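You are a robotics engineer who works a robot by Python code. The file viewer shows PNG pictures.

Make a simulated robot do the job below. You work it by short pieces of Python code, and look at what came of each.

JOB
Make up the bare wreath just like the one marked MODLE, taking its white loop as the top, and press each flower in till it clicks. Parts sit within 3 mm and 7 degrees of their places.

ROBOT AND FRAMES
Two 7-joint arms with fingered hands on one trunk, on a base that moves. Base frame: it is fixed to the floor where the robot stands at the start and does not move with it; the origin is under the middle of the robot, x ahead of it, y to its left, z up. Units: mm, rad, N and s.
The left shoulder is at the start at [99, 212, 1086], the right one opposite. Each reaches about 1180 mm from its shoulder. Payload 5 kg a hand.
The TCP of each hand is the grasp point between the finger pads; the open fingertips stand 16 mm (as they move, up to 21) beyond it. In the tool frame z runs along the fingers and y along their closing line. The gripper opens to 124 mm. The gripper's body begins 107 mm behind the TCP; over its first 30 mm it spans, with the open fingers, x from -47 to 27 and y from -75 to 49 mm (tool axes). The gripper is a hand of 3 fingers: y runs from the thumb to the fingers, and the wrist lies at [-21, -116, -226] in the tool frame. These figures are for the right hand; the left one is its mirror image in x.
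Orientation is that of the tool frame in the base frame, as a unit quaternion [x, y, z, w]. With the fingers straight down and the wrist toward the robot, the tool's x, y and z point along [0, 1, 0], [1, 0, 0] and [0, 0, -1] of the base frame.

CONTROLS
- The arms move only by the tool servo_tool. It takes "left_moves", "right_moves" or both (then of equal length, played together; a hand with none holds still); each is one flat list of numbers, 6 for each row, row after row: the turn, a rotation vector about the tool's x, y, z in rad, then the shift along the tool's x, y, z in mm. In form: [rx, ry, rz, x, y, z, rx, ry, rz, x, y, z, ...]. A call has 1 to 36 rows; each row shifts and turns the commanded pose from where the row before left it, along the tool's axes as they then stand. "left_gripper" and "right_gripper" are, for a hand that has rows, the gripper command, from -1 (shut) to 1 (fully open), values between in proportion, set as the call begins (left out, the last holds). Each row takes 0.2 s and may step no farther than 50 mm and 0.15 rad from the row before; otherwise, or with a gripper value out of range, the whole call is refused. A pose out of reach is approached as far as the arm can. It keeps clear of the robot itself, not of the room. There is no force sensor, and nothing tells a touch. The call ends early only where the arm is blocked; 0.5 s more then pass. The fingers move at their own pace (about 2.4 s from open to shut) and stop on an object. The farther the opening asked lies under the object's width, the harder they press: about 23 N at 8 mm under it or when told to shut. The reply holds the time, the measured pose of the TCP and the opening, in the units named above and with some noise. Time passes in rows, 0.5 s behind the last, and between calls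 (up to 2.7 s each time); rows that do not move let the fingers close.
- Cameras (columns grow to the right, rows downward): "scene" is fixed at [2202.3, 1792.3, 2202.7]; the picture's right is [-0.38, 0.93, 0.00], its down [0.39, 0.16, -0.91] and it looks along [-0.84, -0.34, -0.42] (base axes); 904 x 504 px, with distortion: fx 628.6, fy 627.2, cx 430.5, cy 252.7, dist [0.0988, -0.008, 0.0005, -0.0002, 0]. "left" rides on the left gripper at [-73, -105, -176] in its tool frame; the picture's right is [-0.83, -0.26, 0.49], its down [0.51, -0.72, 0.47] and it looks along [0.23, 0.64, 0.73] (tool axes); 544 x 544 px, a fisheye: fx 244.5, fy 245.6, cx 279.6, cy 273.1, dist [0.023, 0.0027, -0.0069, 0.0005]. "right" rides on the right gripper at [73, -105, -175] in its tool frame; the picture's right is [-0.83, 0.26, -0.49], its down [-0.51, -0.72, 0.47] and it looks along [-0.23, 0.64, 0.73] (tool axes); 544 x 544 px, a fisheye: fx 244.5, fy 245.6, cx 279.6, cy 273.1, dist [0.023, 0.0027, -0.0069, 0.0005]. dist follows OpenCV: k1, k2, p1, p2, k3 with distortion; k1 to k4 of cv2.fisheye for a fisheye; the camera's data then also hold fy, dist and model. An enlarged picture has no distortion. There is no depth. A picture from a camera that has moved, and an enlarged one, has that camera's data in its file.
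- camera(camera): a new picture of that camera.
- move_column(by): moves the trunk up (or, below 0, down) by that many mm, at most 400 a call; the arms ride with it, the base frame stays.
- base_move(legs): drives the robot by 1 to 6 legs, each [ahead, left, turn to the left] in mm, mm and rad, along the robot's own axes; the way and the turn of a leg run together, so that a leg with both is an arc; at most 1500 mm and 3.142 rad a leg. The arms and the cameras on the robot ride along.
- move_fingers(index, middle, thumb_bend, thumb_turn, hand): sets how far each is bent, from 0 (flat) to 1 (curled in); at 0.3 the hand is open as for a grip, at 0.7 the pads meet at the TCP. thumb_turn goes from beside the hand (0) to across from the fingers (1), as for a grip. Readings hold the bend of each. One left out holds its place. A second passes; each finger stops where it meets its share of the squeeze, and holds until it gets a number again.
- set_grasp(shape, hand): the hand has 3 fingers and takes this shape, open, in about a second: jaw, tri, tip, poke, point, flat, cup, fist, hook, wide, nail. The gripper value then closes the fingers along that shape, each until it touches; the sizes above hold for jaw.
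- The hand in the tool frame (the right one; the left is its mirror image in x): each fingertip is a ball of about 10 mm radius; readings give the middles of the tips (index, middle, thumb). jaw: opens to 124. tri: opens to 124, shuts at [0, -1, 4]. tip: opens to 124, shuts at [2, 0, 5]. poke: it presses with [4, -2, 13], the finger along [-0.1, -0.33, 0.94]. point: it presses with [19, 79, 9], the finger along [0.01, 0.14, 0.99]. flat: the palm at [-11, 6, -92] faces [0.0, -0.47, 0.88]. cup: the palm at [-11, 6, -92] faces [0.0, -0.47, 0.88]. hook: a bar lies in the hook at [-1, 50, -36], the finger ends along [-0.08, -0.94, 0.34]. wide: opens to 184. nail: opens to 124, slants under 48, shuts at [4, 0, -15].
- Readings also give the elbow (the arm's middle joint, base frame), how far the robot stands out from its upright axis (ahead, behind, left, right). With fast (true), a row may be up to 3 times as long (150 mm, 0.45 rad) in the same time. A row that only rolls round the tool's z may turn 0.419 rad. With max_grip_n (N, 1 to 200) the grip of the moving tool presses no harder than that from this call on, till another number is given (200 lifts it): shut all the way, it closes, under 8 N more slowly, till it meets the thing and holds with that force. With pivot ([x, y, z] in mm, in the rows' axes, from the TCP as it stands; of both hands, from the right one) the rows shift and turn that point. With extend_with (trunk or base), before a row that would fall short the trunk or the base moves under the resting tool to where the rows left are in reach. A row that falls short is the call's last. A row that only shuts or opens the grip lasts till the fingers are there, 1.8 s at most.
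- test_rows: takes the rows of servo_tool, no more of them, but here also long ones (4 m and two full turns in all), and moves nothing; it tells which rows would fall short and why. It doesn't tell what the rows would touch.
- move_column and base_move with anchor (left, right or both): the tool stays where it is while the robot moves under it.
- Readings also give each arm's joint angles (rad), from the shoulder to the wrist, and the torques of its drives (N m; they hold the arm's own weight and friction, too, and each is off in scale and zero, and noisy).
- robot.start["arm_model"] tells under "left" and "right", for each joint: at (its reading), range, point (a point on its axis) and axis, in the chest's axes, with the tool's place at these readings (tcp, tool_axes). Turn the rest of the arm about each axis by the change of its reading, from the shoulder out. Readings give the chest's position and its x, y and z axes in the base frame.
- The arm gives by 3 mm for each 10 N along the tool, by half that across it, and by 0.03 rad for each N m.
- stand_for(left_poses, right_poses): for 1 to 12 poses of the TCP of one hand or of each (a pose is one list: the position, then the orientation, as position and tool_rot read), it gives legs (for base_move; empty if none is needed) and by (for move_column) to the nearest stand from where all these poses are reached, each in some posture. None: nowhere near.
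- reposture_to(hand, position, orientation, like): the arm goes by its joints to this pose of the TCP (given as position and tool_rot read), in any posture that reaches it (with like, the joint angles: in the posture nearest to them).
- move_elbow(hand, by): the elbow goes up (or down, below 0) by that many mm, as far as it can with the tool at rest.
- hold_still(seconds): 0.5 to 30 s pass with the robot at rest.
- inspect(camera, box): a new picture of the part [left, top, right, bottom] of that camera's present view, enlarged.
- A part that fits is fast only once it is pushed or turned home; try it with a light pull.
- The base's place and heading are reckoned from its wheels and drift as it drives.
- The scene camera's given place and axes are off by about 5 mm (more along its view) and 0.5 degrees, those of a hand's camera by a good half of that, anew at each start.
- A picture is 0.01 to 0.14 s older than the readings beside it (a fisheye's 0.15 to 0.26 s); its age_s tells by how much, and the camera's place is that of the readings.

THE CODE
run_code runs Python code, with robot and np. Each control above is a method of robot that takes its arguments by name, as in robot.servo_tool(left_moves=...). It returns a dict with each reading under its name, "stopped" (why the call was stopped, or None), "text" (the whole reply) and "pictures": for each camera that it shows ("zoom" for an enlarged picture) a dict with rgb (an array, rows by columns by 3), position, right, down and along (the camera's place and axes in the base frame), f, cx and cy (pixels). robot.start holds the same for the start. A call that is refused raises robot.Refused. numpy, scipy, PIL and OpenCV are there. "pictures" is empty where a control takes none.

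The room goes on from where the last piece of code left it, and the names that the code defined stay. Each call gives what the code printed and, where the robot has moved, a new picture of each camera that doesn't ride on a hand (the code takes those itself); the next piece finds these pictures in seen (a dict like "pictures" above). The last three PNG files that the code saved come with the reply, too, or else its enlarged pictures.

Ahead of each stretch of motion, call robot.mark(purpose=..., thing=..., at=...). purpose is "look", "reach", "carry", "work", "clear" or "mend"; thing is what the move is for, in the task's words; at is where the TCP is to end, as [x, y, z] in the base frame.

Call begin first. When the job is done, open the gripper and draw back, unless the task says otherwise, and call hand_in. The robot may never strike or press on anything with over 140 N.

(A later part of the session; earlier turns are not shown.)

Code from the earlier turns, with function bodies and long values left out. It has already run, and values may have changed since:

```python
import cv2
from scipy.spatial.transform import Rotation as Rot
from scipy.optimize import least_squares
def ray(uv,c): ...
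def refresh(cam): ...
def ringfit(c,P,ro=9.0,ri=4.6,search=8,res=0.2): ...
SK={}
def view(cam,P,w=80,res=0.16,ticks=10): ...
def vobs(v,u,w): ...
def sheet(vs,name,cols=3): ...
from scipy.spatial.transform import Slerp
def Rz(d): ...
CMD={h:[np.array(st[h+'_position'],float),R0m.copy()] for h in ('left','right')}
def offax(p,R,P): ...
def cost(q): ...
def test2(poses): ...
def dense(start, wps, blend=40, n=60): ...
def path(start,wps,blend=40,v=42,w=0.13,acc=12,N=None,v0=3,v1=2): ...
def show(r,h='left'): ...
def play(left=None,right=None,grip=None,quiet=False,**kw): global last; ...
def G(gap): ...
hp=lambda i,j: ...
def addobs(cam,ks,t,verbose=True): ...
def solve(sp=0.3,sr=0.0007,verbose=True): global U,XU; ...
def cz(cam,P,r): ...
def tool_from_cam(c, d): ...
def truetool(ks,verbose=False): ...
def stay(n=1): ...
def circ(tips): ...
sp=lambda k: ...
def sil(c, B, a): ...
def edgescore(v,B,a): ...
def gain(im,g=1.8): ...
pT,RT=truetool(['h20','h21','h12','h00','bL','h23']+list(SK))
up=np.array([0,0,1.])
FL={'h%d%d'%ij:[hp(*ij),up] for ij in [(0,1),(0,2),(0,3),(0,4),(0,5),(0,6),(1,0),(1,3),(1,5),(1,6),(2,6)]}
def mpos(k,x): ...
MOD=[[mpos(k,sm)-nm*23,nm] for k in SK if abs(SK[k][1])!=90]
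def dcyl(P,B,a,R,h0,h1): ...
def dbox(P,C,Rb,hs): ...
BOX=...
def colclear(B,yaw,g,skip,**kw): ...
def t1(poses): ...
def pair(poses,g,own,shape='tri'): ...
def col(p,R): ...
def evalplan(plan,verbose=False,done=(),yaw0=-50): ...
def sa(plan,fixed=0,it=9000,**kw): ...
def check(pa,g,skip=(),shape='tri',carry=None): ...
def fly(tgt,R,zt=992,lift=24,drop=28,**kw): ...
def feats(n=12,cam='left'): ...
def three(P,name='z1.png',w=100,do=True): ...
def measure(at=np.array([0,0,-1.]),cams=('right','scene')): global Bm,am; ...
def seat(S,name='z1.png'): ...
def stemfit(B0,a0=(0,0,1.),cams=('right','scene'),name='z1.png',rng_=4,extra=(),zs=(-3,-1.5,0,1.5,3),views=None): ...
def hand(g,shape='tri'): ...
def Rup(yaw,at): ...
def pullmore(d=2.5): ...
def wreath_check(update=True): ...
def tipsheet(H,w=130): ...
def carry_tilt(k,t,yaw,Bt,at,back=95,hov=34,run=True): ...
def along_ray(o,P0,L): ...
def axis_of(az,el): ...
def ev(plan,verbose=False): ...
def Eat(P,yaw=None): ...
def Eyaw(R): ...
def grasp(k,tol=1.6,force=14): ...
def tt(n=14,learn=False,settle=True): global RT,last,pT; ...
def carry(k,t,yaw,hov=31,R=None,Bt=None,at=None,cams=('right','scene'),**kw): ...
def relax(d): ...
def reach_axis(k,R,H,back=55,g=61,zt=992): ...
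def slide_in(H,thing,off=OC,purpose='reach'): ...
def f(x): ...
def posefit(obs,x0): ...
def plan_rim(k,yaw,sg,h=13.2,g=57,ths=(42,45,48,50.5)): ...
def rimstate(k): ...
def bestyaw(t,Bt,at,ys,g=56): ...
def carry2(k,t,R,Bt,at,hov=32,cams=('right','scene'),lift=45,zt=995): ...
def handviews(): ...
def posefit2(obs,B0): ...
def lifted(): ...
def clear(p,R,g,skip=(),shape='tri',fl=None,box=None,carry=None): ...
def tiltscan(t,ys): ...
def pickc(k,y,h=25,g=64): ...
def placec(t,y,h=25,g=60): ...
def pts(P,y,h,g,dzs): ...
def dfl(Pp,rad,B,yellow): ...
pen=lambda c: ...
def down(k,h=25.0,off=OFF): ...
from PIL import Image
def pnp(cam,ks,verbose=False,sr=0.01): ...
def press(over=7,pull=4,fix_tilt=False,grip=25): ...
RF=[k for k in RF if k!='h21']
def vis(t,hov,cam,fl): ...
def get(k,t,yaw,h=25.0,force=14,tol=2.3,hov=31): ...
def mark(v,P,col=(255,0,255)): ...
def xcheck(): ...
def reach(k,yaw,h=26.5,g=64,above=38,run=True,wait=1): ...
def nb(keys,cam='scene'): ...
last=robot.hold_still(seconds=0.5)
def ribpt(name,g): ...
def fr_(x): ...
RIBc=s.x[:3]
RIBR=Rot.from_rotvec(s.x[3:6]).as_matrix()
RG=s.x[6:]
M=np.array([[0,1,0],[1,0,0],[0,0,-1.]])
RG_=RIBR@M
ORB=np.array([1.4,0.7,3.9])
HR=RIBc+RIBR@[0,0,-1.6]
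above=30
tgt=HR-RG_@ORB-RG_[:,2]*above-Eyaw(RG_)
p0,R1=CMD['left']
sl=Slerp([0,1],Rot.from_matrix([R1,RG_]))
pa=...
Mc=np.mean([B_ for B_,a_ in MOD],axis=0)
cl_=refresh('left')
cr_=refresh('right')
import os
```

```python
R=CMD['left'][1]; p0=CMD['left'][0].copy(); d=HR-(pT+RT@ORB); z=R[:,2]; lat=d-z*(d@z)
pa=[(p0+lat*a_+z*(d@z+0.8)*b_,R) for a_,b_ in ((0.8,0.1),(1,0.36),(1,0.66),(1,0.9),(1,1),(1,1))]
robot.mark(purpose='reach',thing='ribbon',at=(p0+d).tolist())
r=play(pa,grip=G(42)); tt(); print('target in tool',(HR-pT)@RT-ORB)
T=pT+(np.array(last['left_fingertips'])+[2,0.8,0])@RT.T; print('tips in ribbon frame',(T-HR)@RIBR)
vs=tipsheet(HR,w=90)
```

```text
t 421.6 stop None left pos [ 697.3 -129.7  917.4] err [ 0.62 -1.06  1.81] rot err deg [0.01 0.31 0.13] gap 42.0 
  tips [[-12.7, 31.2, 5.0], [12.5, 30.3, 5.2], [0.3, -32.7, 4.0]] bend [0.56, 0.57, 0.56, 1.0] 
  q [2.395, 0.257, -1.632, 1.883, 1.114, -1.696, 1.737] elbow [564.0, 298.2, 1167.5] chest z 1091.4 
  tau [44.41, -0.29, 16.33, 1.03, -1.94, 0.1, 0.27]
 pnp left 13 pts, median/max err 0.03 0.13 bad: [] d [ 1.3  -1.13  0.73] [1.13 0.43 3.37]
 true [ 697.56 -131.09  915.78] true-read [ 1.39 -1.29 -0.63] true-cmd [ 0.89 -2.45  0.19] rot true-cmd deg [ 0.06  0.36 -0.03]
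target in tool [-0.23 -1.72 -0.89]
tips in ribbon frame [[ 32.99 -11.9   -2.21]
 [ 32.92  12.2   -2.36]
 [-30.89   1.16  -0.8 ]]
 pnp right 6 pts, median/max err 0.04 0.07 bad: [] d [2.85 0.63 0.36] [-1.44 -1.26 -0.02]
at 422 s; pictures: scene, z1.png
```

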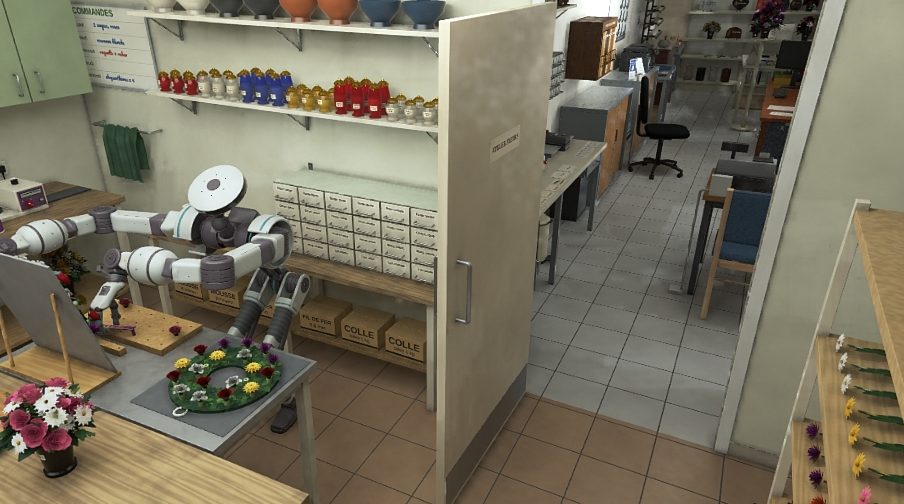

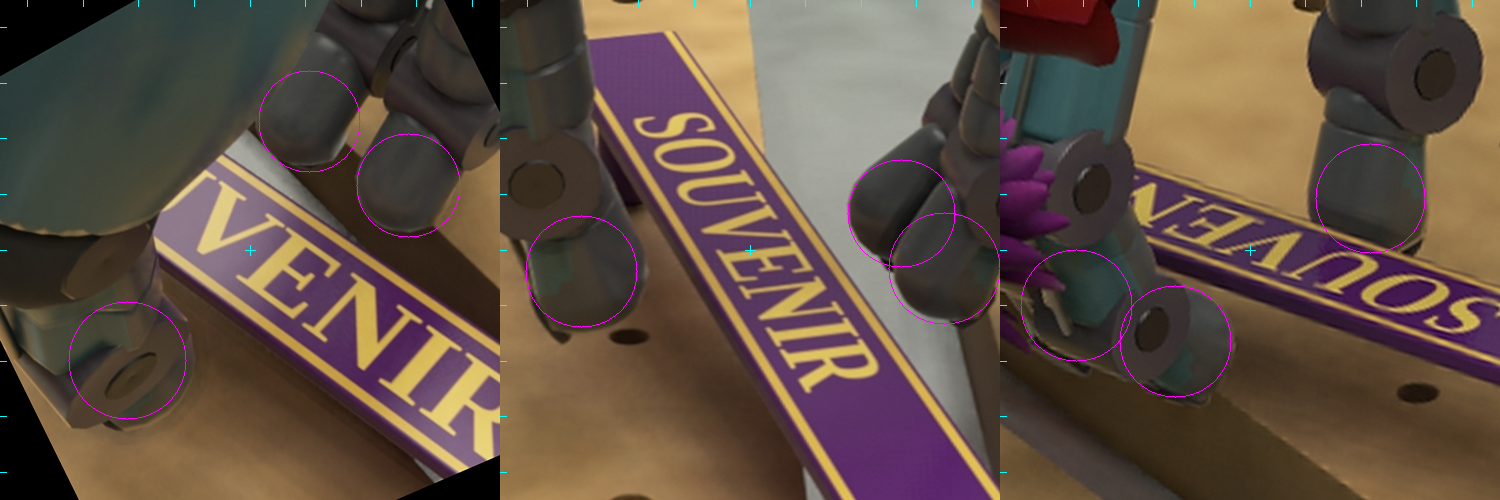

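```python
p0,R=CMD['left']; p1=p0+R@np.array([0,-1.0,-1.6])
robot.mark(purpose='reach',thing='ribbon',at=p1.tolist())
r=play([(p1,R)]*3,grip=-1,max_grip_n=12); tt(); print('target in tool',(HR-pT)@RT-ORB,last['left_finger_gap'])
T=pT+(np.array(last['left_fingertips'])+[2,0.8,0])@RT.T; print('tips in ribbon frame',(T-HR)@RIBR)
vs=tipsheet(HR,w=90)
```

```text
t 423.1 stop None left pos [ 694.6 -130.7  918.8] err [-1.09 -1.79  1.62] rot err deg [-0.06  0.23  0.12] gap 18.0 
  tips [[-13.2, 19.1, 6.8], [11.3, 20.2, 5.5], [-0.2, -24.2, 5.1]] bend [0.63, 0.63, 0.63, 1.0] 
  q [2.398, 0.257, -1.627, 1.885, 1.119, -1.7, 1.738] elbow [564.8, 299.4, 1168.4] chest z 1091.4 
  tau [44.26, -2.32, 15.99, 0.66, -1.78, 0.03, 0.03]
 pnp left 13 pts, median/max err 0.06 0.11 bad: [] d [ 1.06 -0.86  0.86] [1.55 1.3  1.56]
 true [ 695.87 -131.68  917.68] true-read [ 1.34 -1.18 -0.84] true-cmd [ 0.18 -2.77  0.5 ] rot true-cmd deg [ 0.07  0.38 -0.02]
target in tool [-0.05  0.04  1.03] 21.1
tips in ribbon frame [[ 18.75 -12.96  -0.41]
 [ 20.27  11.94  -0.67]
 [-21.93   0.87   2.27]]
 pnp right 6 pts, median/max err 0.03 0.08 bad: [] d [2.83 0.53 0.35] [-1.45 -1.17  0.05]
at 424 s; pictures: scene, z1.png
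```

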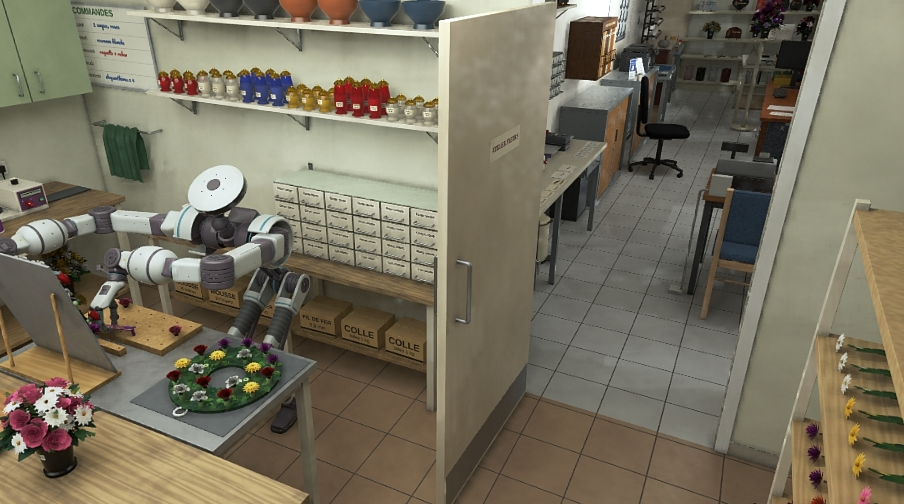

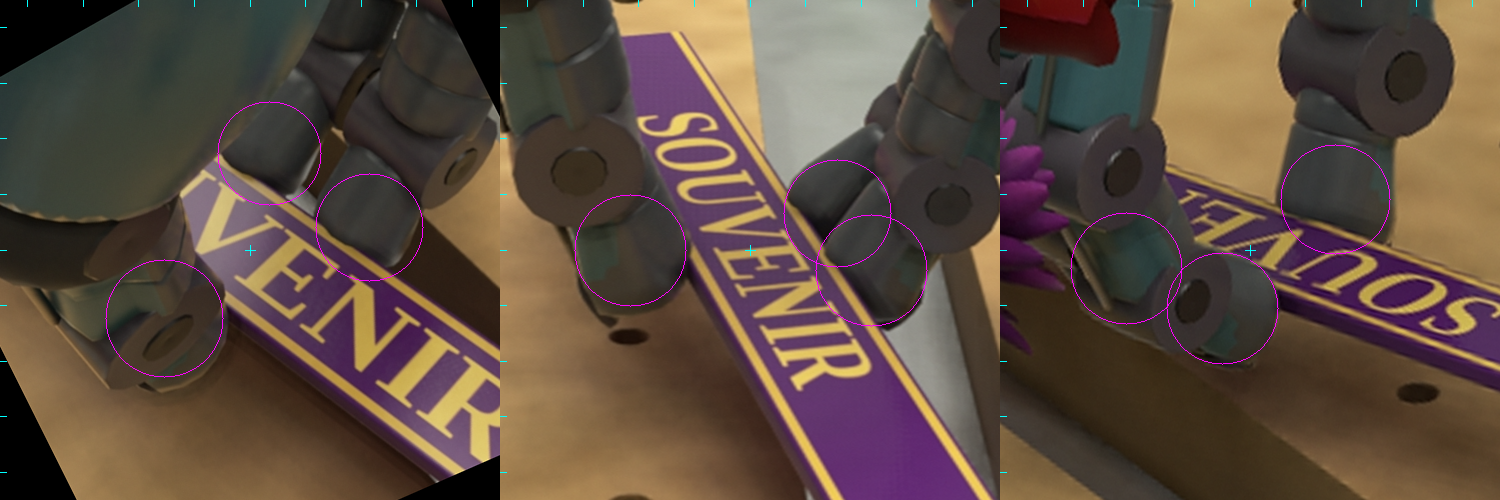

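```python
RIBc_t=(RIBc+[0.5,0,0]-pT)@RT; RIBR_t=RT.T@RIBR
p0,R=CMD['left']; p0=p0.copy(); n_=RIBR[:,2]*0.7+up*0.3
robot.mark(purpose='carry',thing='ribbon',at=(p0+n_*52).tolist())
r=play([(p0+n_*s_,R) for s_ in (3,9,17,27,40,49,52)]); tt(); print(last['left_finger_gap'])
RIB0=BOX.pop('rib')
def ribnow(): return pT+RT@RIBc_t,RT@RIBR_t
def ribviews(spec,w=80,res=0.16,name='z1.png',draw=True):
    c,Rr=ribnow(); vs=[]
    for cam,y in spec:
        v=view(cam,c+Rr@[0,y,-22],w,res); v['im']=gain(v['im'],1.3)
        if draw:
            for n in ('nl','fl','nr','fr','legL','legR','tipL','tipR'): mark(v,c+Rr@ribpt(n,RG),(0,255,0))
        vs.append(v)
    sheet(vs,name,3); return vs
pnp('right',[k_ for k_ in RF if k_ not in FL])
VR=ribviews([('right',92),('scene',92),('right',-92),('left',-92)])
```

```text
t 425.5 stop None left pos [ 695.  -132.9  971.1] err [-0.74 -1.49  2.01] rot err deg [0.01 0.31 0.13] gap 17.7 
  tips [[-12.9, 18.6, 6.0], [11.4, 18.5, 4.2], [-0.7, -23.1, 3.6]] bend [0.64, 0.64, 0.63, 1.0] 
  q [2.449, 0.251, -1.583, 1.859, 1.18, -1.726, 1.698] elbow [559.4, 296.5, 1198.1] chest z 1094.8 
  tau [46.0, -0.44, 15.21, -0.49, -1.85, -0.07, -0.04]
 pnp left 13 pts, median/max err 0.03 0.11 bad: [] d [ 0.94 -1.03  1.29] [0.52 1.94 3.75]
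 true [ 695.75 -133.93  969.47] true-read [ 1.54 -0.94 -1.08] true-cmd [ 0.01 -2.53  0.38] rot true-cmd deg [ 0.05  0.4  -0.04]
18.3
 pnp right 6 pts, median/max err 0.03 0.07 bad: [] d [2.74 0.76 0.11] [-1.45 -1.19  0.03]
at 426 s; pictures: scene, z1.png
```

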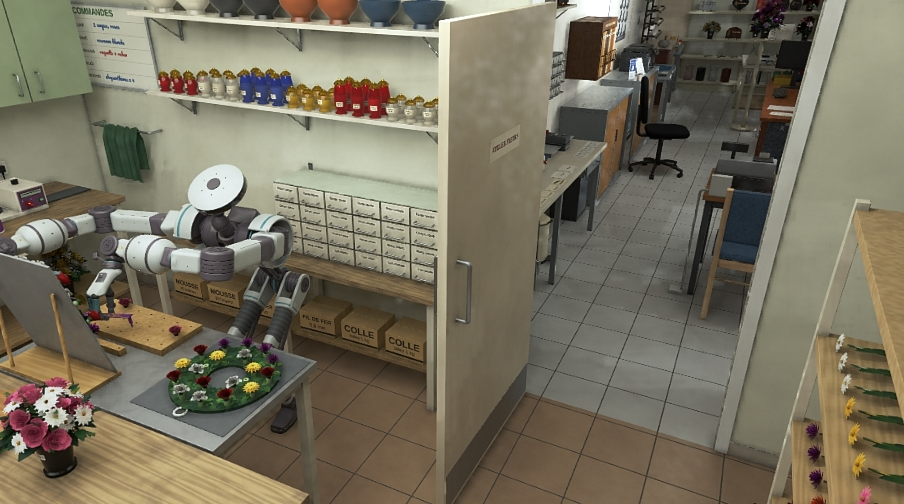

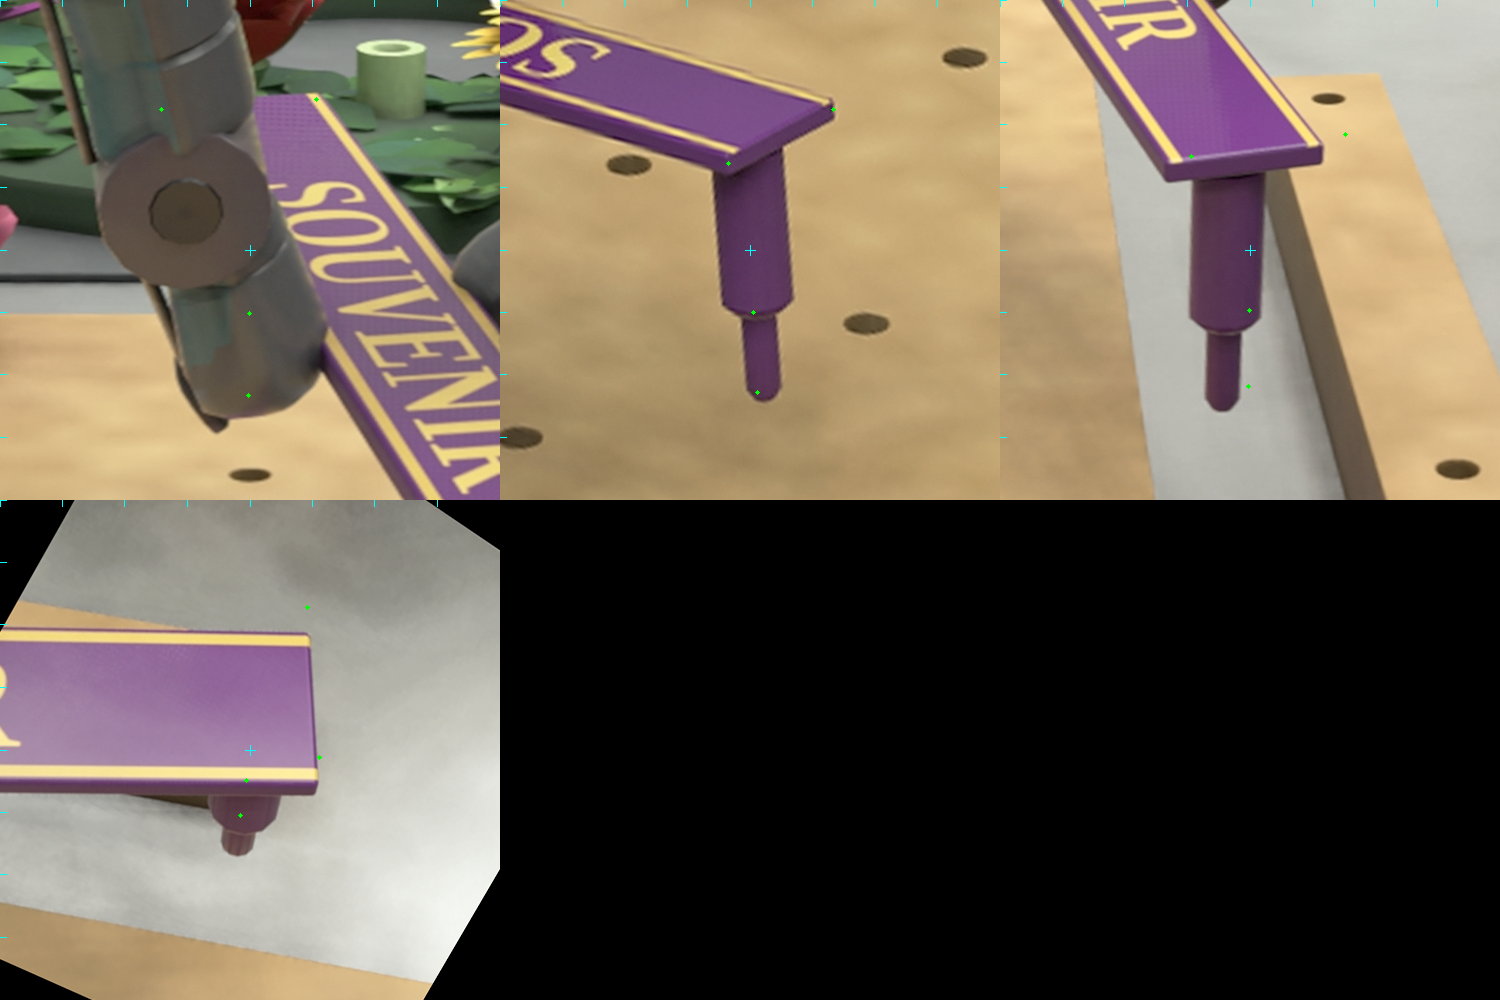

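```python
def ribfit(OB,sig=None):
    global RIBc_t,RIBR_t
    c0,R0=ribnow()
    def f(x):
        Rr=Rot.from_rotvec(x[3:]).as_matrix()@R0; r=[]
        for v,uv,n in OB:
            o=vobs(v,*uv); d=ray(*o); P=c0+x[:3]+Rr@ribpt(n,RG)-o[1]['position']; r+=list(P-d*(P@d))
        return np.r_[r,x[:3]*0.03,x[3:]*2]
    s=least_squares(f,np.zeros(6),x_scale=[1,1,1,.01,.01,.01]); print('shift',s.x[:3],'turn deg',np.degrees(s.x[3:]),'res',np.linalg.norm(s.fun[:-6].reshape(-1,3),axis=1).round(2))
    c=c0+s.x[:3]; Rr=Rot.from_rotvec(s.x[3:]).as_matrix()@R0
    RIBc_t=(c-pT)@RT; RIBR_t=RT.T@Rr; print('in tool',RIBc_t,np.degrees(Rot.from_matrix(RIBR_t@M).as_rotvec())); return c,Rr
c,Rr=ribfit([(VR[0],(318,94),'fl'),(VR[1],(229,160),'fl'),(VR[1],(331,100),'nl'),(VR[1],(264,386),'tipL'),(VR[1],(258,304),'legL'),(VR[2],(167,166),'nr'),(VR[2],(321,144),'fr'),(VR[2],(224,318),'legR'),(VR[2],(222,396),'tipR'),(VR[3],(309,133),'fr'),(VR[3],(317,283),'nr'),(VR[3],(238,340),'tipR')])
SLR=[]
for k_ in('i-90','i90'):
    P=sp(k_); Q,s_=ringfit(cz('scene',P,25),P,search=6); SLR.append(Q); print(k_,Q-P,s_)
SL,SR=SLR; ey=(SL-SR)/np.linalg.norm(SL-SR); RW=np.c_[np.cross(ey,up),ey,up]; CW=(SL+SR)/2+[0,0,RG[3]]
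RP=RW@RIBR_t.T; PP=CW-RP@RIBc_t; print(PP,RP)
hov=31
tgt=PP+[0,0,hov]-Eyaw(RP); p0,R1=CMD['left']; sl=Slerp([0,1],Rot.from_matrix([R1,RP]))
pa=path(CMD['left'],[([p0[0],p0[1]+20,1010],sl(0.1).as_matrix()),([700,120,1015],sl(0.6).as_matrix()),([tgt[0],tgt[1],1015],RP),(tgt,RP)],blend=[(30,60),(100,100),(70,1015-tgt[2]-25)],acc=9,v=38)
def ribclear(p,Q):
    c=p+Q@RIBc_t; Rr=Q@RIBR_t
    Pp=np.array([c+Rr@[0,y,z] for y in(-92,92) for z in(-47,-38,-28,-18,-8)]+[c+Rr@[x,y,-1.5] for x in(-11,11) for y in np.linspace(-98,98,15)]); rad=np.array([3,3,6,6,6]*2+[2]*30)
    o=[(float((dcyl(Pp,B_,a_,24.5,10,33)-rad).min()),k_) for k_,(B_,a_) in FL.items()]+[(float((dcyl(Pp,B_,a_,26,0,35)-rad).min()),'model') for B_,a_ in MOD]
    m=min(o); return round(m[0],1),m[1]
for p,Q in pa: print(p.round(0),clear(p+Eyaw(Q),Q,22,('table',))[:2],ribclear(p+Eyaw(Q),Q))
print(t1(pa)); print('seated',ribclear(PP,RP),clear(PP,RP,22,('table',)),clear(PP,RP,50,('table',)))
```

```text
shift [-1.79 -0.19 -0.07] turn deg [ 0.51  1.16 -1.  ] res [0.27 0.51 0.53 0.22 0.24 0.28 0.48 0.12 0.33 0.06 0.19 0.15]
in tool [ 1.36 -0.57  3.4 ] [0.63 0.56 1.02]
i-90 [-0.19  0.11  0.  ] 127.31282183811021
i90 [-0.05  0.17  0.  ] 110.56092605437564
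[760.26 441.42 927.25] [[ 0.08  1.    0.01]
 [ 1.   -0.08 -0.01]
 [-0.01  0.01 -1.  ]]
[ 696. -128.  975.] (67.3, 'model') (95.8, 'model')
[ 696. -121.  989.] (71.5, 'model') (95.7, 'model')
[ 696. -102. 1003.] (77.9, 'model') (95.4, 'model')
[ 697.  -70. 1010.] (80.8, 'model') (90.0, 'h10')
[ 697.  -33. 1012.] (83.7, 'model') (70.3, 'h10')
[ 698.    3. 1012.] (86.9, 'model') (61.3, 'h10')
[ 699.   40. 1013.] (90.2, 'model') (65.6, 'h10')
[ 701.   77. 1014.] (88.3, 'h10') (82.5, 'h10')
[ 704.  113. 1014.] (86.1, 'h10') (72.9, 'o105')
[ 708.  150. 1015.] (92.8, 'h10') (47.6, 'o105')
[ 713.  186. 1015.] (104.5, 'o105') (40.3, 'o105')
[ 719.  223. 1015.] (86.8, 'o75') (40.2, 'o105')
[ 726.  259. 1015.] (77.4, 'o105') (39.9, 'i120')
[ 733.  295. 1015.] (76.5, 'o75') (41.7, 'i120')
[ 740.  331. 1015.] (77.5, 'o75') (51.4, 'o105')
[ 747.  367. 1015.] (76.6, 'i60') (40.0, 'o105')
[ 753.  401. 1014.] (76.0, 'i60') (40.5, 'o105')
[ 758.  428. 1006.] (74.8, 'i60') (36.0, 'i-120')
[761. 442. 990.] (67.6, 'i60') (25.6, 'i-120')
[761. 443. 974.] (54.5, 'i0') (20.8, 'i-120')
[761. 443. 963.] (46.0, 'i0') (19.1, 'i-120')
[761. 443. 958.] (42.0, 'i0') (18.0, 'i-120')
every row is in reach
seated (9.9, 'i-120') (22.2, 'i0', 2) (10.3, 'i0', 2)
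at 426 s; pictures: scene, 4214_zoom.png, 4215_zoom.png
```

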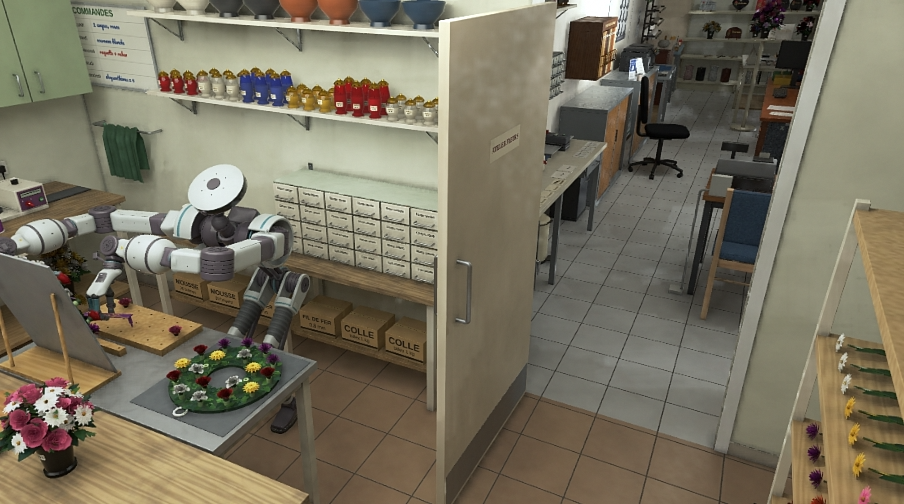

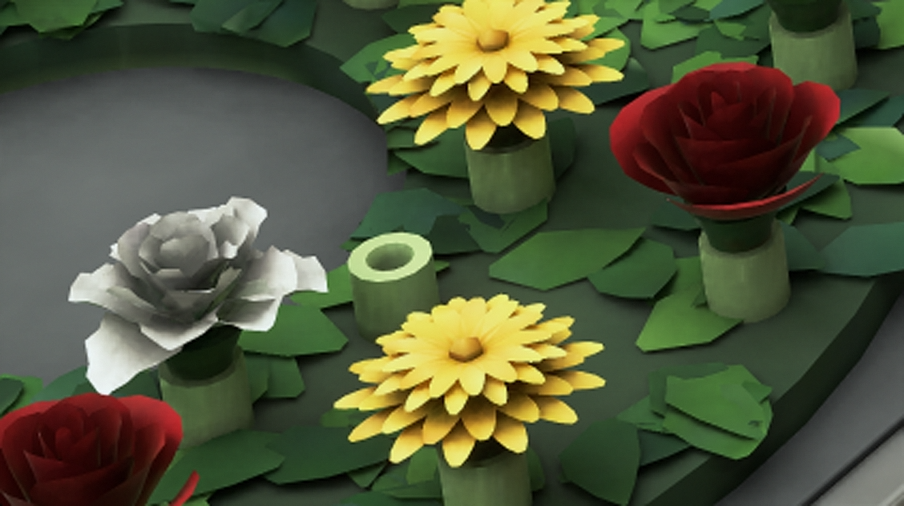

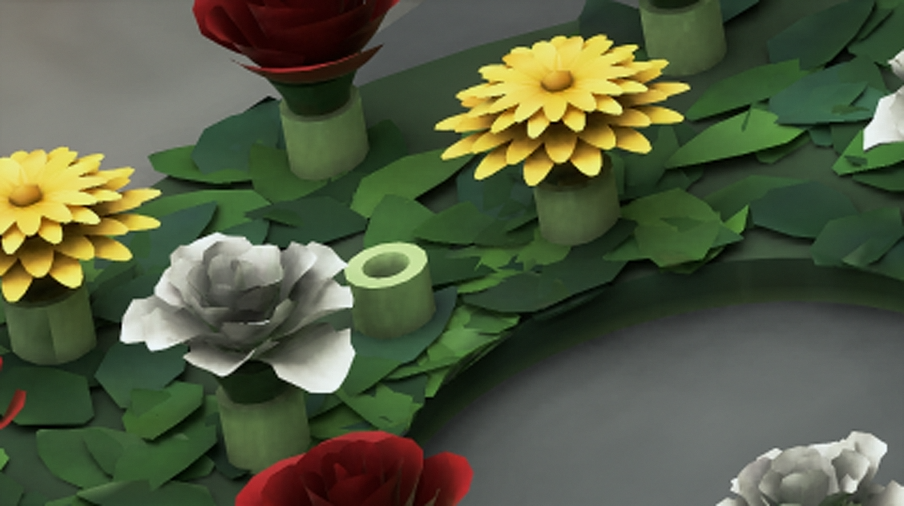

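```python
hov=27
tgt=PP+[0,0,hov]-np.array([0.4,-1.8,0.6])
pa=path(CMD['left'],[([p0[0],p0[1]+20,1008],sl(0.1).as_matrix()),([700,120,1010],sl(0.6).as_matrix()),([tgt[0],tgt[1],1010],RP),(tgt,RP)],blend=[(30,60),(100,100),(70,1010-tgt[2]-22)],acc=9,v=38)
print(min(ribclear(p+Eyaw(Q),Q) for p,Q in pa), t1(pa))
robot.mark(purpose='carry',thing='ribbon',at=PP.tolist())
r=play(pa+[pa[-1]]); tt(); pnp('right',[k_ for k_ in RF if k_ not in FL]); print(last['left_finger_gap'])
VR=ribviews([('right',92),('scene',92),('left',-92),('right',-92),('scene',-92)],w=90,res=0.18)
```

```text
(16.6, 'i-120') every row is in reach
t 430.7 stop None left pos [758.9 440.9 956.4] err [-0.96 -2.32  2.75] rot err deg [0.02 0.04 0.19] gap 18.3 
  tips [[-12.9, 18.6, 6.0], [11.4, 18.5, 4.2], [-1.1, -22.9, 4.2]] bend [0.64, 0.64, 0.63, 1.0] 
  q [2.334, 1.321, -1.51, 1.852, 1.36, -1.148, 0.503] elbow [251.7, 666.3, 1104.9] chest z 1094.8 
  tau [30.38, -5.32, 18.14, 2.1, -0.7, 1.38, 0.03]
 pnp left 1 pts, median/max err 0.01 0.01 bad: [] d [-0.52 -0.1   1.67] [-0.19  0.72  4.22]
 true [760.11 440.53 954.31] true-read [ 1.33  0.71 -0.91] true-cmd [ 0.26 -2.69  0.66] rot true-cmd deg [ 0.16  0.21 -0.06]
 pnp right 7 pts, median/max err 0.05 0.09 bad: [] d [2.73 0.31 0.43] [-1.83 -1.27  0.17]
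18.3
at 431 s; pictures: scene, z1.png
```

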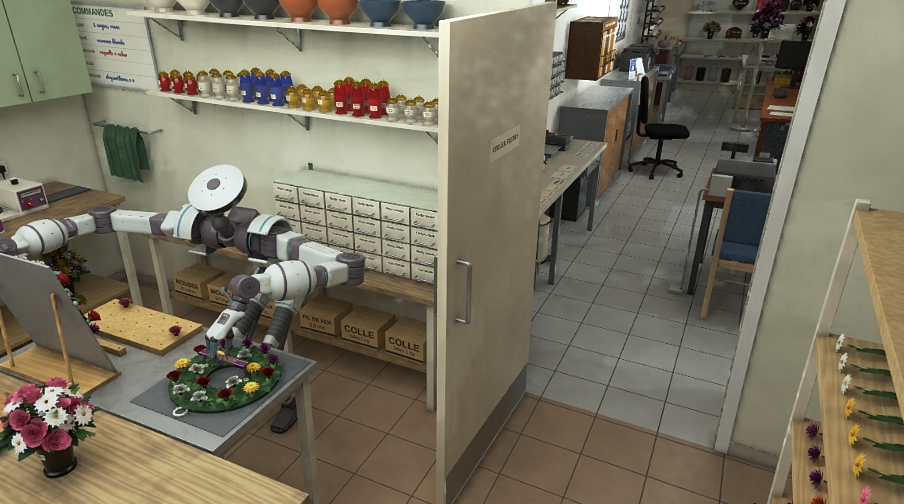

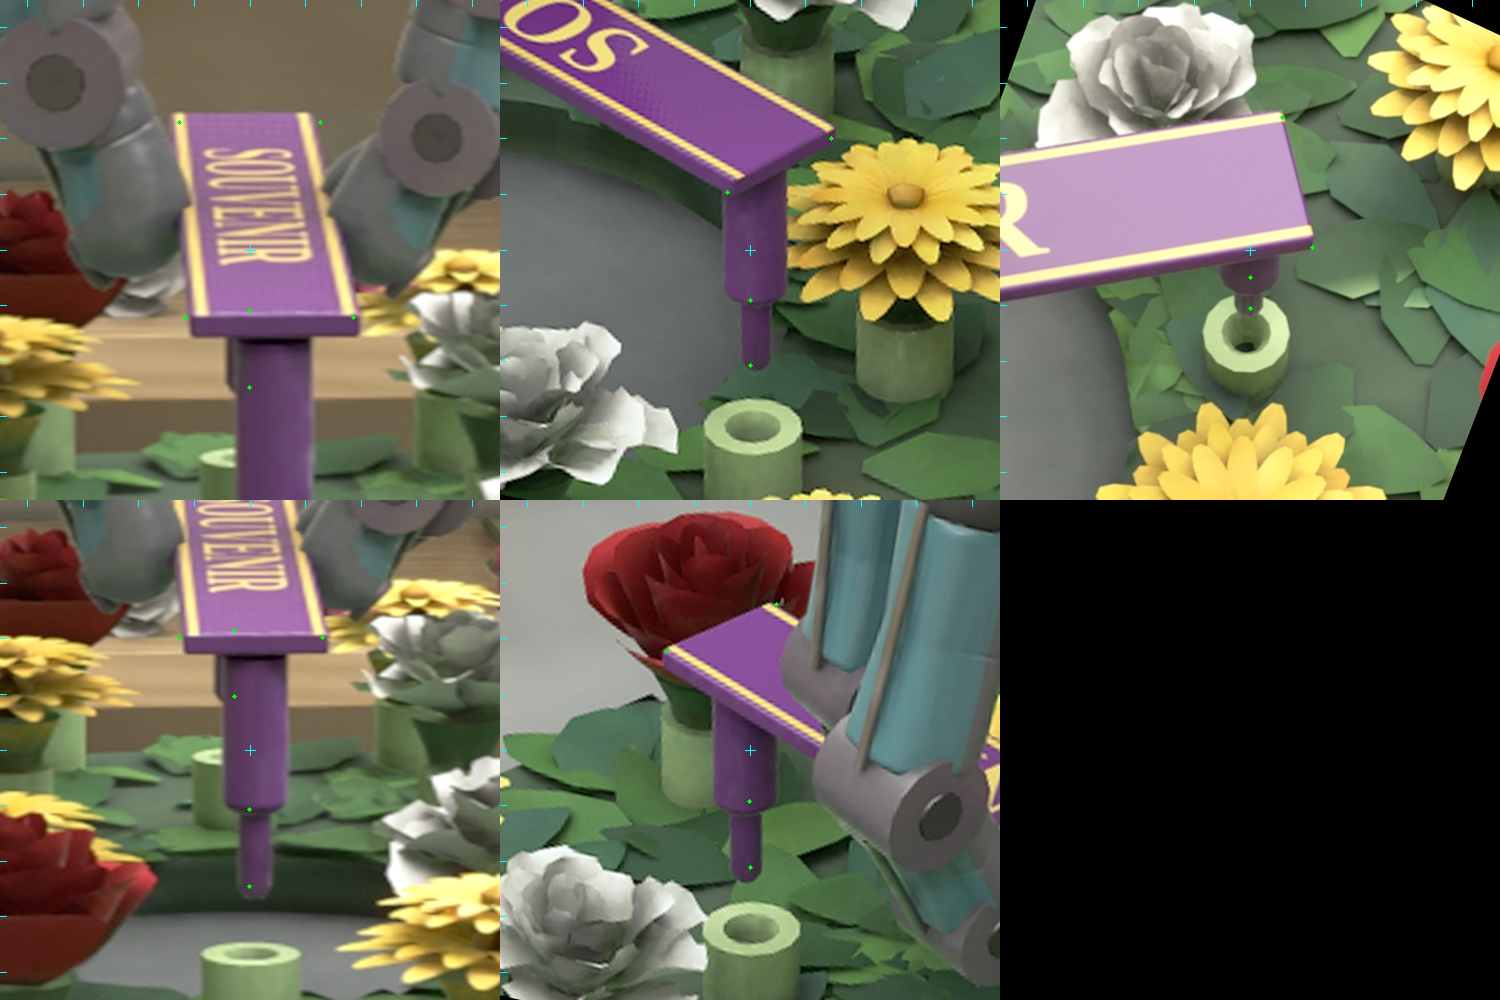

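```python
c,Rr=ribfit([(VR[0],(172,114),'nl'),(VR[0],(312,113),'fl'),(VR[1],(233,183),'fl'),(VR[1],(334,131),'nl'),(VR[1],(256,356),'tipL'),(VR[1],(255,291),'legL'),(VR[3],(184,136),'nr'),(VR[3],(327,136),'fr'),(VR[3],(256,308),'legR'),(VR[3],(256,383),'tipR'),(VR[4],(163,151),'fr'),(VR[4],(273,102),'nr'),(VR[4],(246,367),'tipR'),(VR[4],(245,301),'legR')])
print('tipL-socket',c+Rr@ribpt('tipL',RG)-SL,'tipR-socket',c+Rr@ribpt('tipR',RG)-SR)
print('rot needed deg',np.degrees(Rot.from_matrix(RW@Rr.T).as_rotvec()),'centre',CW-c)
```

```text
shift [-0.22 -0.02  0.92] turn deg [ 0.28 -0.4   0.62] res [0.12 0.15 0.19 0.5  0.28 0.18 0.12 0.3  0.29 0.2  0.03 0.47 0.14 0.13]
in tool [ 1.31 -0.78  2.49] [0.26 0.87 0.4 ]
tipL-socket [-1.12 -0.36 14.57] tipR-socket [ 0.68 -0.71 13.1 ]
rot needed deg [-0.44  0.19 -0.57] centre [  0.38   0.9  -27.98]
at 431 s; pictures: none, as the robot has not moved
```

```python
p0,R=CMD['left']; p0=p0.copy(); dR=RW@Rr.T; R1=dR@R; err=np.array(last['left_position'])-p0
d=(CW-c)+0.3*err*[1,1,0]; h=-d[2]; dxy=d*[1,1,0]; tau0=np.array(last['left_joint torques']); zr=last['left_position'][2]
robot.mark(purpose='work',thing='ribbon',at=(p0+d).tolist())
r=play([(p0+dxy+[0,0,z-h],R1) for z in (h-2,h-6,18,14,9,4,0,-3,-5,-6,-6)],grip=-1,max_grip_n=20); tt(); pnp('right',[k_ for k_ in RF if k_ not in FL and k_ not in SK])
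print('hand above seated',last['left_position'][2]-(zr-h),'dtau',np.array(last['left_joint torques'])-tau0,last['left_finger_gap'])
def ribseat():
    ims=[gain(view(cm,S_+[0,0,12],60,0.12)['im'],1.4) for cm,S_ in(('scene',SL),('scene',SR),('right',SR))]
    ims+=[gain(view(cm,CW,90,0.18)['im'],1.4) for cm in('scene','right','left')]
    sheet(ims,'z1.png',3)
ribseat()
```

```text
t 433.5 stop None left pos [760.7 441.3 927.4] err [ 0.79 -2.12  7.74] rot err deg [-0.27 -0.21 -0.06] gap 19.6 
  tips [[-12.8, 18.1, 5.2], [12.1, 18.8, 3.9], [-1.2, -21.8, 3.3]] bend [0.64, 0.64, 0.63, 1.0] 
  q [2.279, 1.33, -1.513, 1.854, 1.347, -1.091, 0.494] elbow [249.4, 669.0, 1096.4] chest z 1094.8 
  tau [22.78, -5.59, 11.48, 4.04, -0.28, 0.52, -0.23]
 pnp left no points; last correction kept
 true [760.06 442.54 925.26] true-read [ 1.34  0.68 -0.91] true-cmd [ 0.14 -0.88  5.6 ] rot true-cmd deg [-0.01 -0.1  -0.15]
 pnp right 6 pts, median/max err 0.01 0.02 bad: [] d [ 1.8   0.95 -0.37] [-0.22 -1.36  1.12]
hand above seated -0.7158074369920087 dtau [-7.85  0.16 -7.02 -0.44  0.68 -0.91 -0.03] 19.8
at 434 s; pictures: scene, z1.png
```

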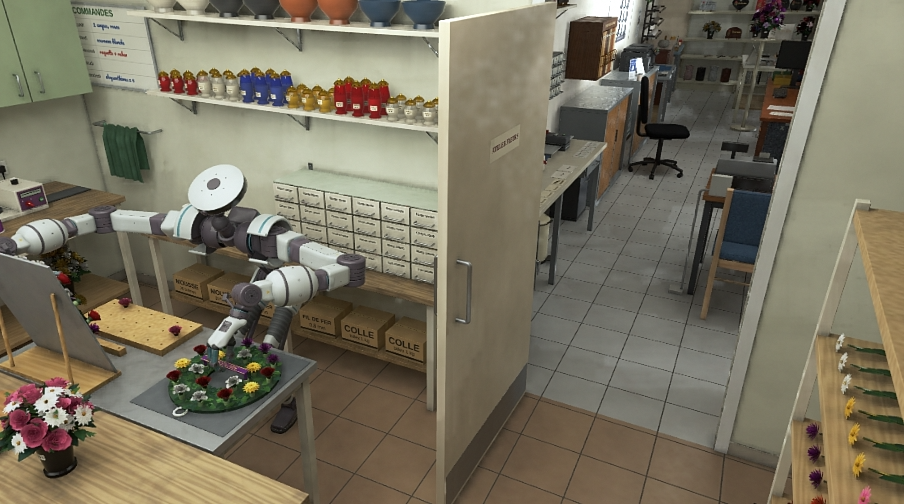

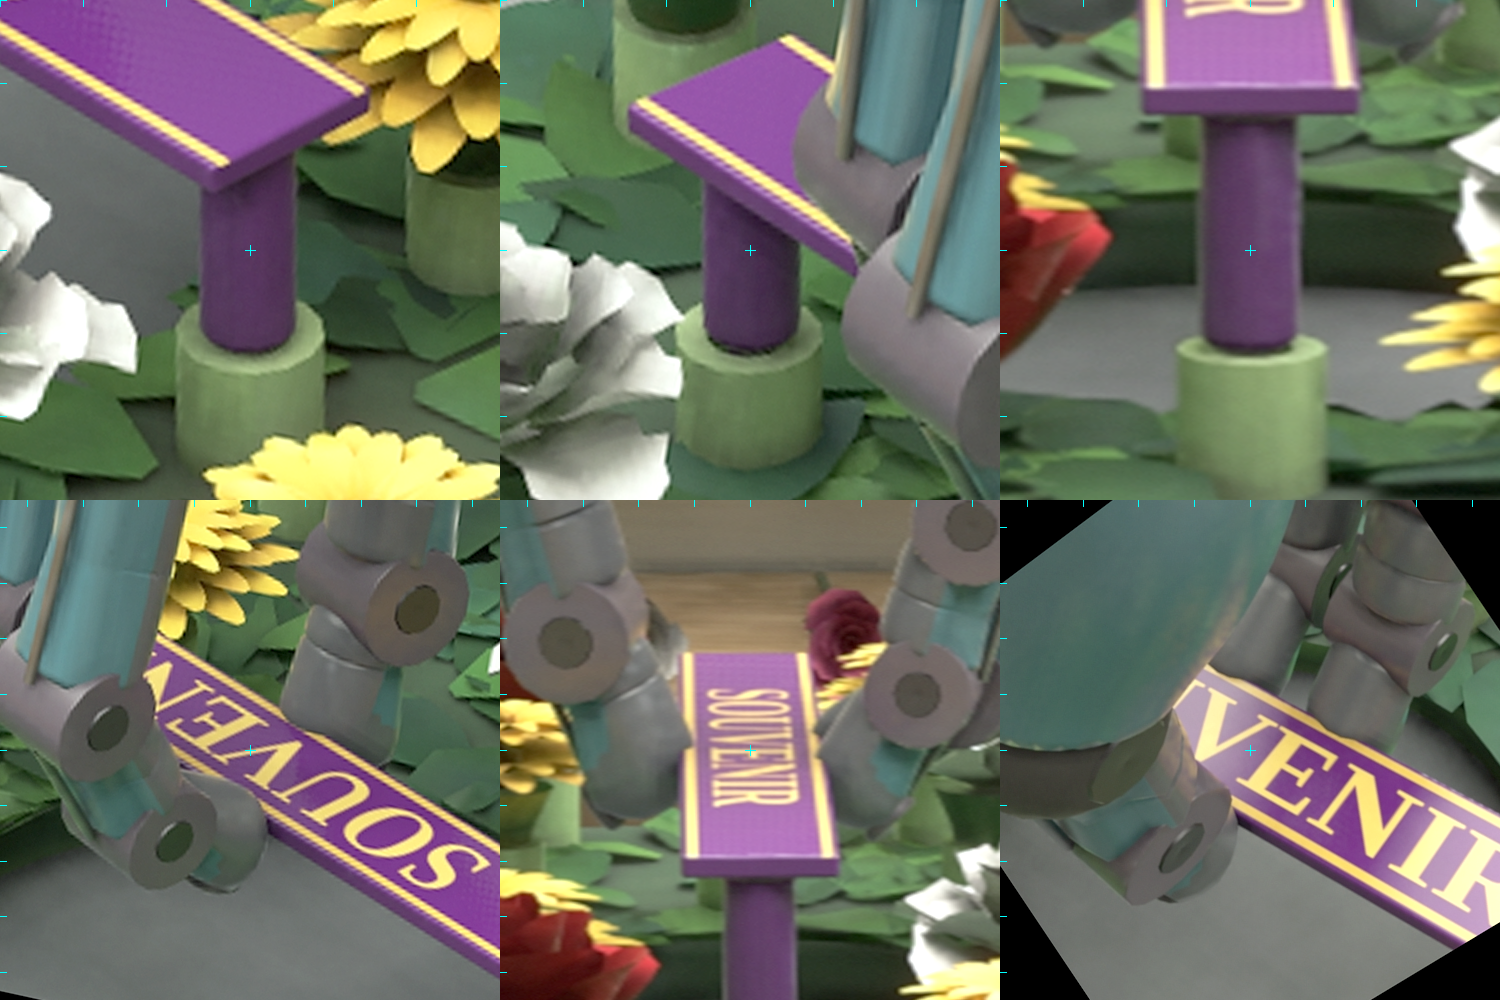

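```python
def legzoom(name='z1.png'):
    ims=[gain(view(cm,S_+[0,0,2],25,0.05)['im'],1.6) for cm,S_ in(('scene',SL),('scene',SR),('right',SR))]
    ims+=[gain(view(cm,S_+[0,0,33],40,0.08)['im'],1.4) for cm,S_ in(('scene',SL),('scene',SR),('right',SR))]
    sheet(ims,name,3); return ims
Z0=legzoom()
```

```text
at 434 s; pictures: z1.png
```

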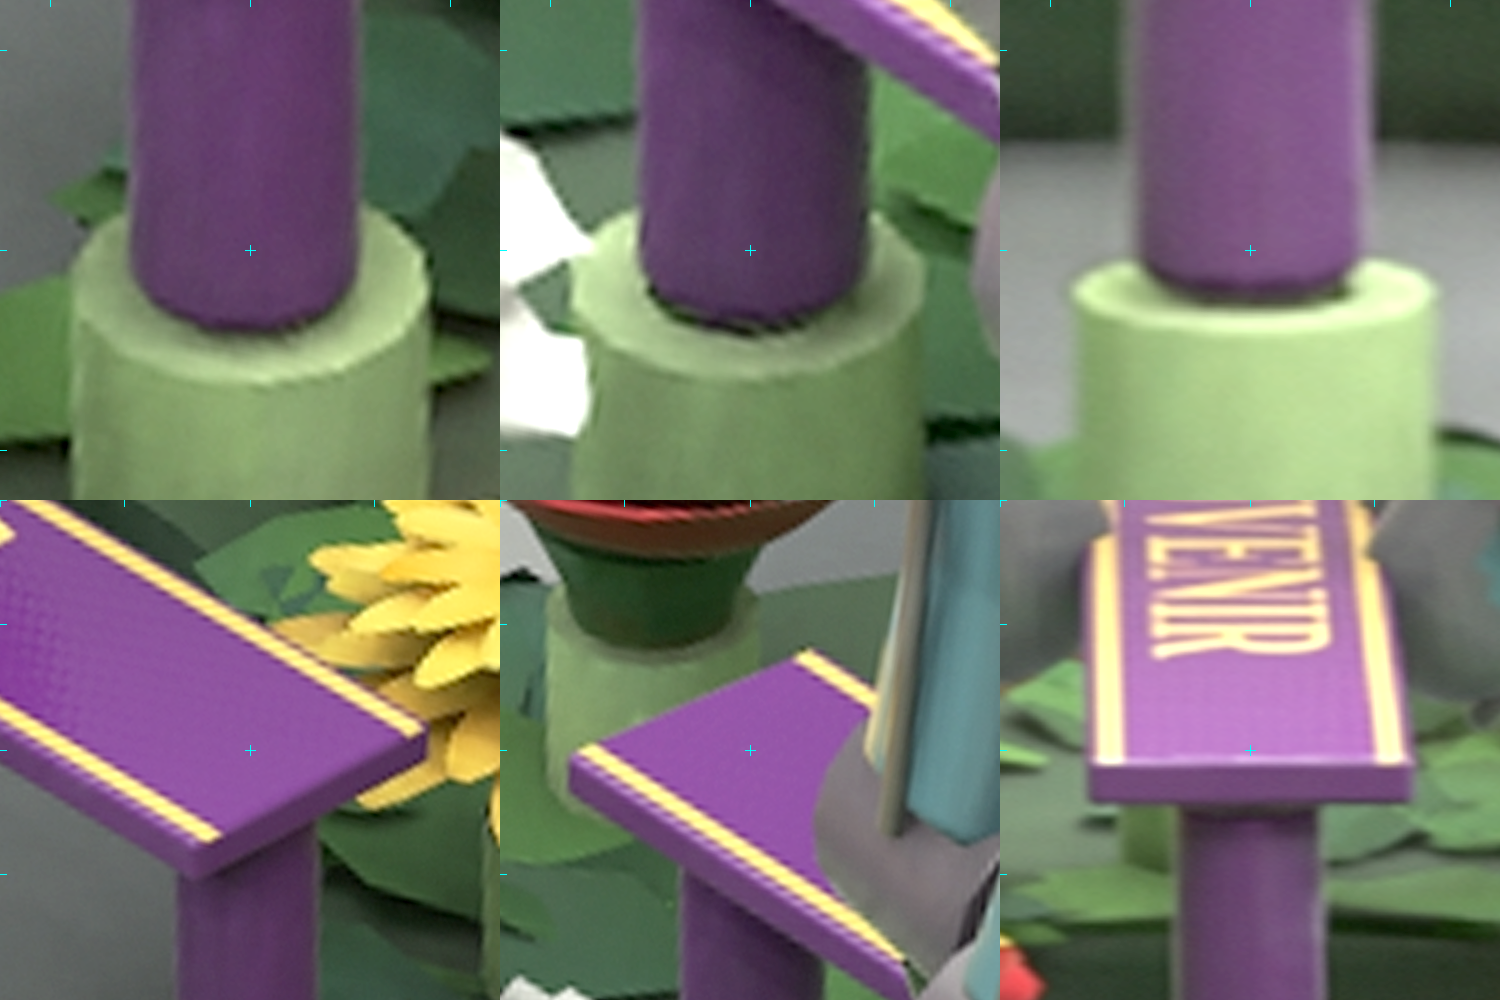

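```python
p0,R=CMD['left']; p0=p0.copy()
robot.mark(purpose='work',thing='ribbon',at=(p0-[0,0,5]).tolist())
r=play([(p0-[0,0,z],R) for z in (2,4,5,5)],grip=-1,max_grip_n=25); last=robot.hold_still(seconds=0.5); pnp('right',[k_ for k_ in RF if k_ not in FL and k_ not in SK])
print('hand above seated',last['left_position'][2]-(zr-h),'dtau',np.array(last['left_joint torques'])-tau0,last['left_finger_gap'])
Z1=legzoom()
```

```text
t 435.3 stop None left pos [759.1 440.3 916.5] err [-0.81 -3.12  1.84] rot err deg [-0.09  0.1   0.1 ] gap 8.9 
  tips [[-11.0, 9.6, 3.3], [13.5, 5.9, -0.6], [-2.2, -4.1, -0.9]] bend [0.71, 0.72, 0.68, 1.0] 
  q [2.267, 1.332, -1.518, 1.857, 1.34, -1.079, 0.499] elbow [247.1, 665.9, 1090.5] chest z 1094.1 
  tau [30.79, -3.6, 18.73, 2.38, -0.97, 1.29, 0.08]
 pnp right 6 pts, median/max err 0.02 0.03 bad: [] d [ 0.72  0.66 -0.68] [-1.45 -1.9  -0.  ]
hand above seated -11.315807436992031 dtau [-0.01  1.9  -2.16  0.16  0.09 -0.02 -0.07] 5.3
at 436 s; pictures: scene, z1.png
```

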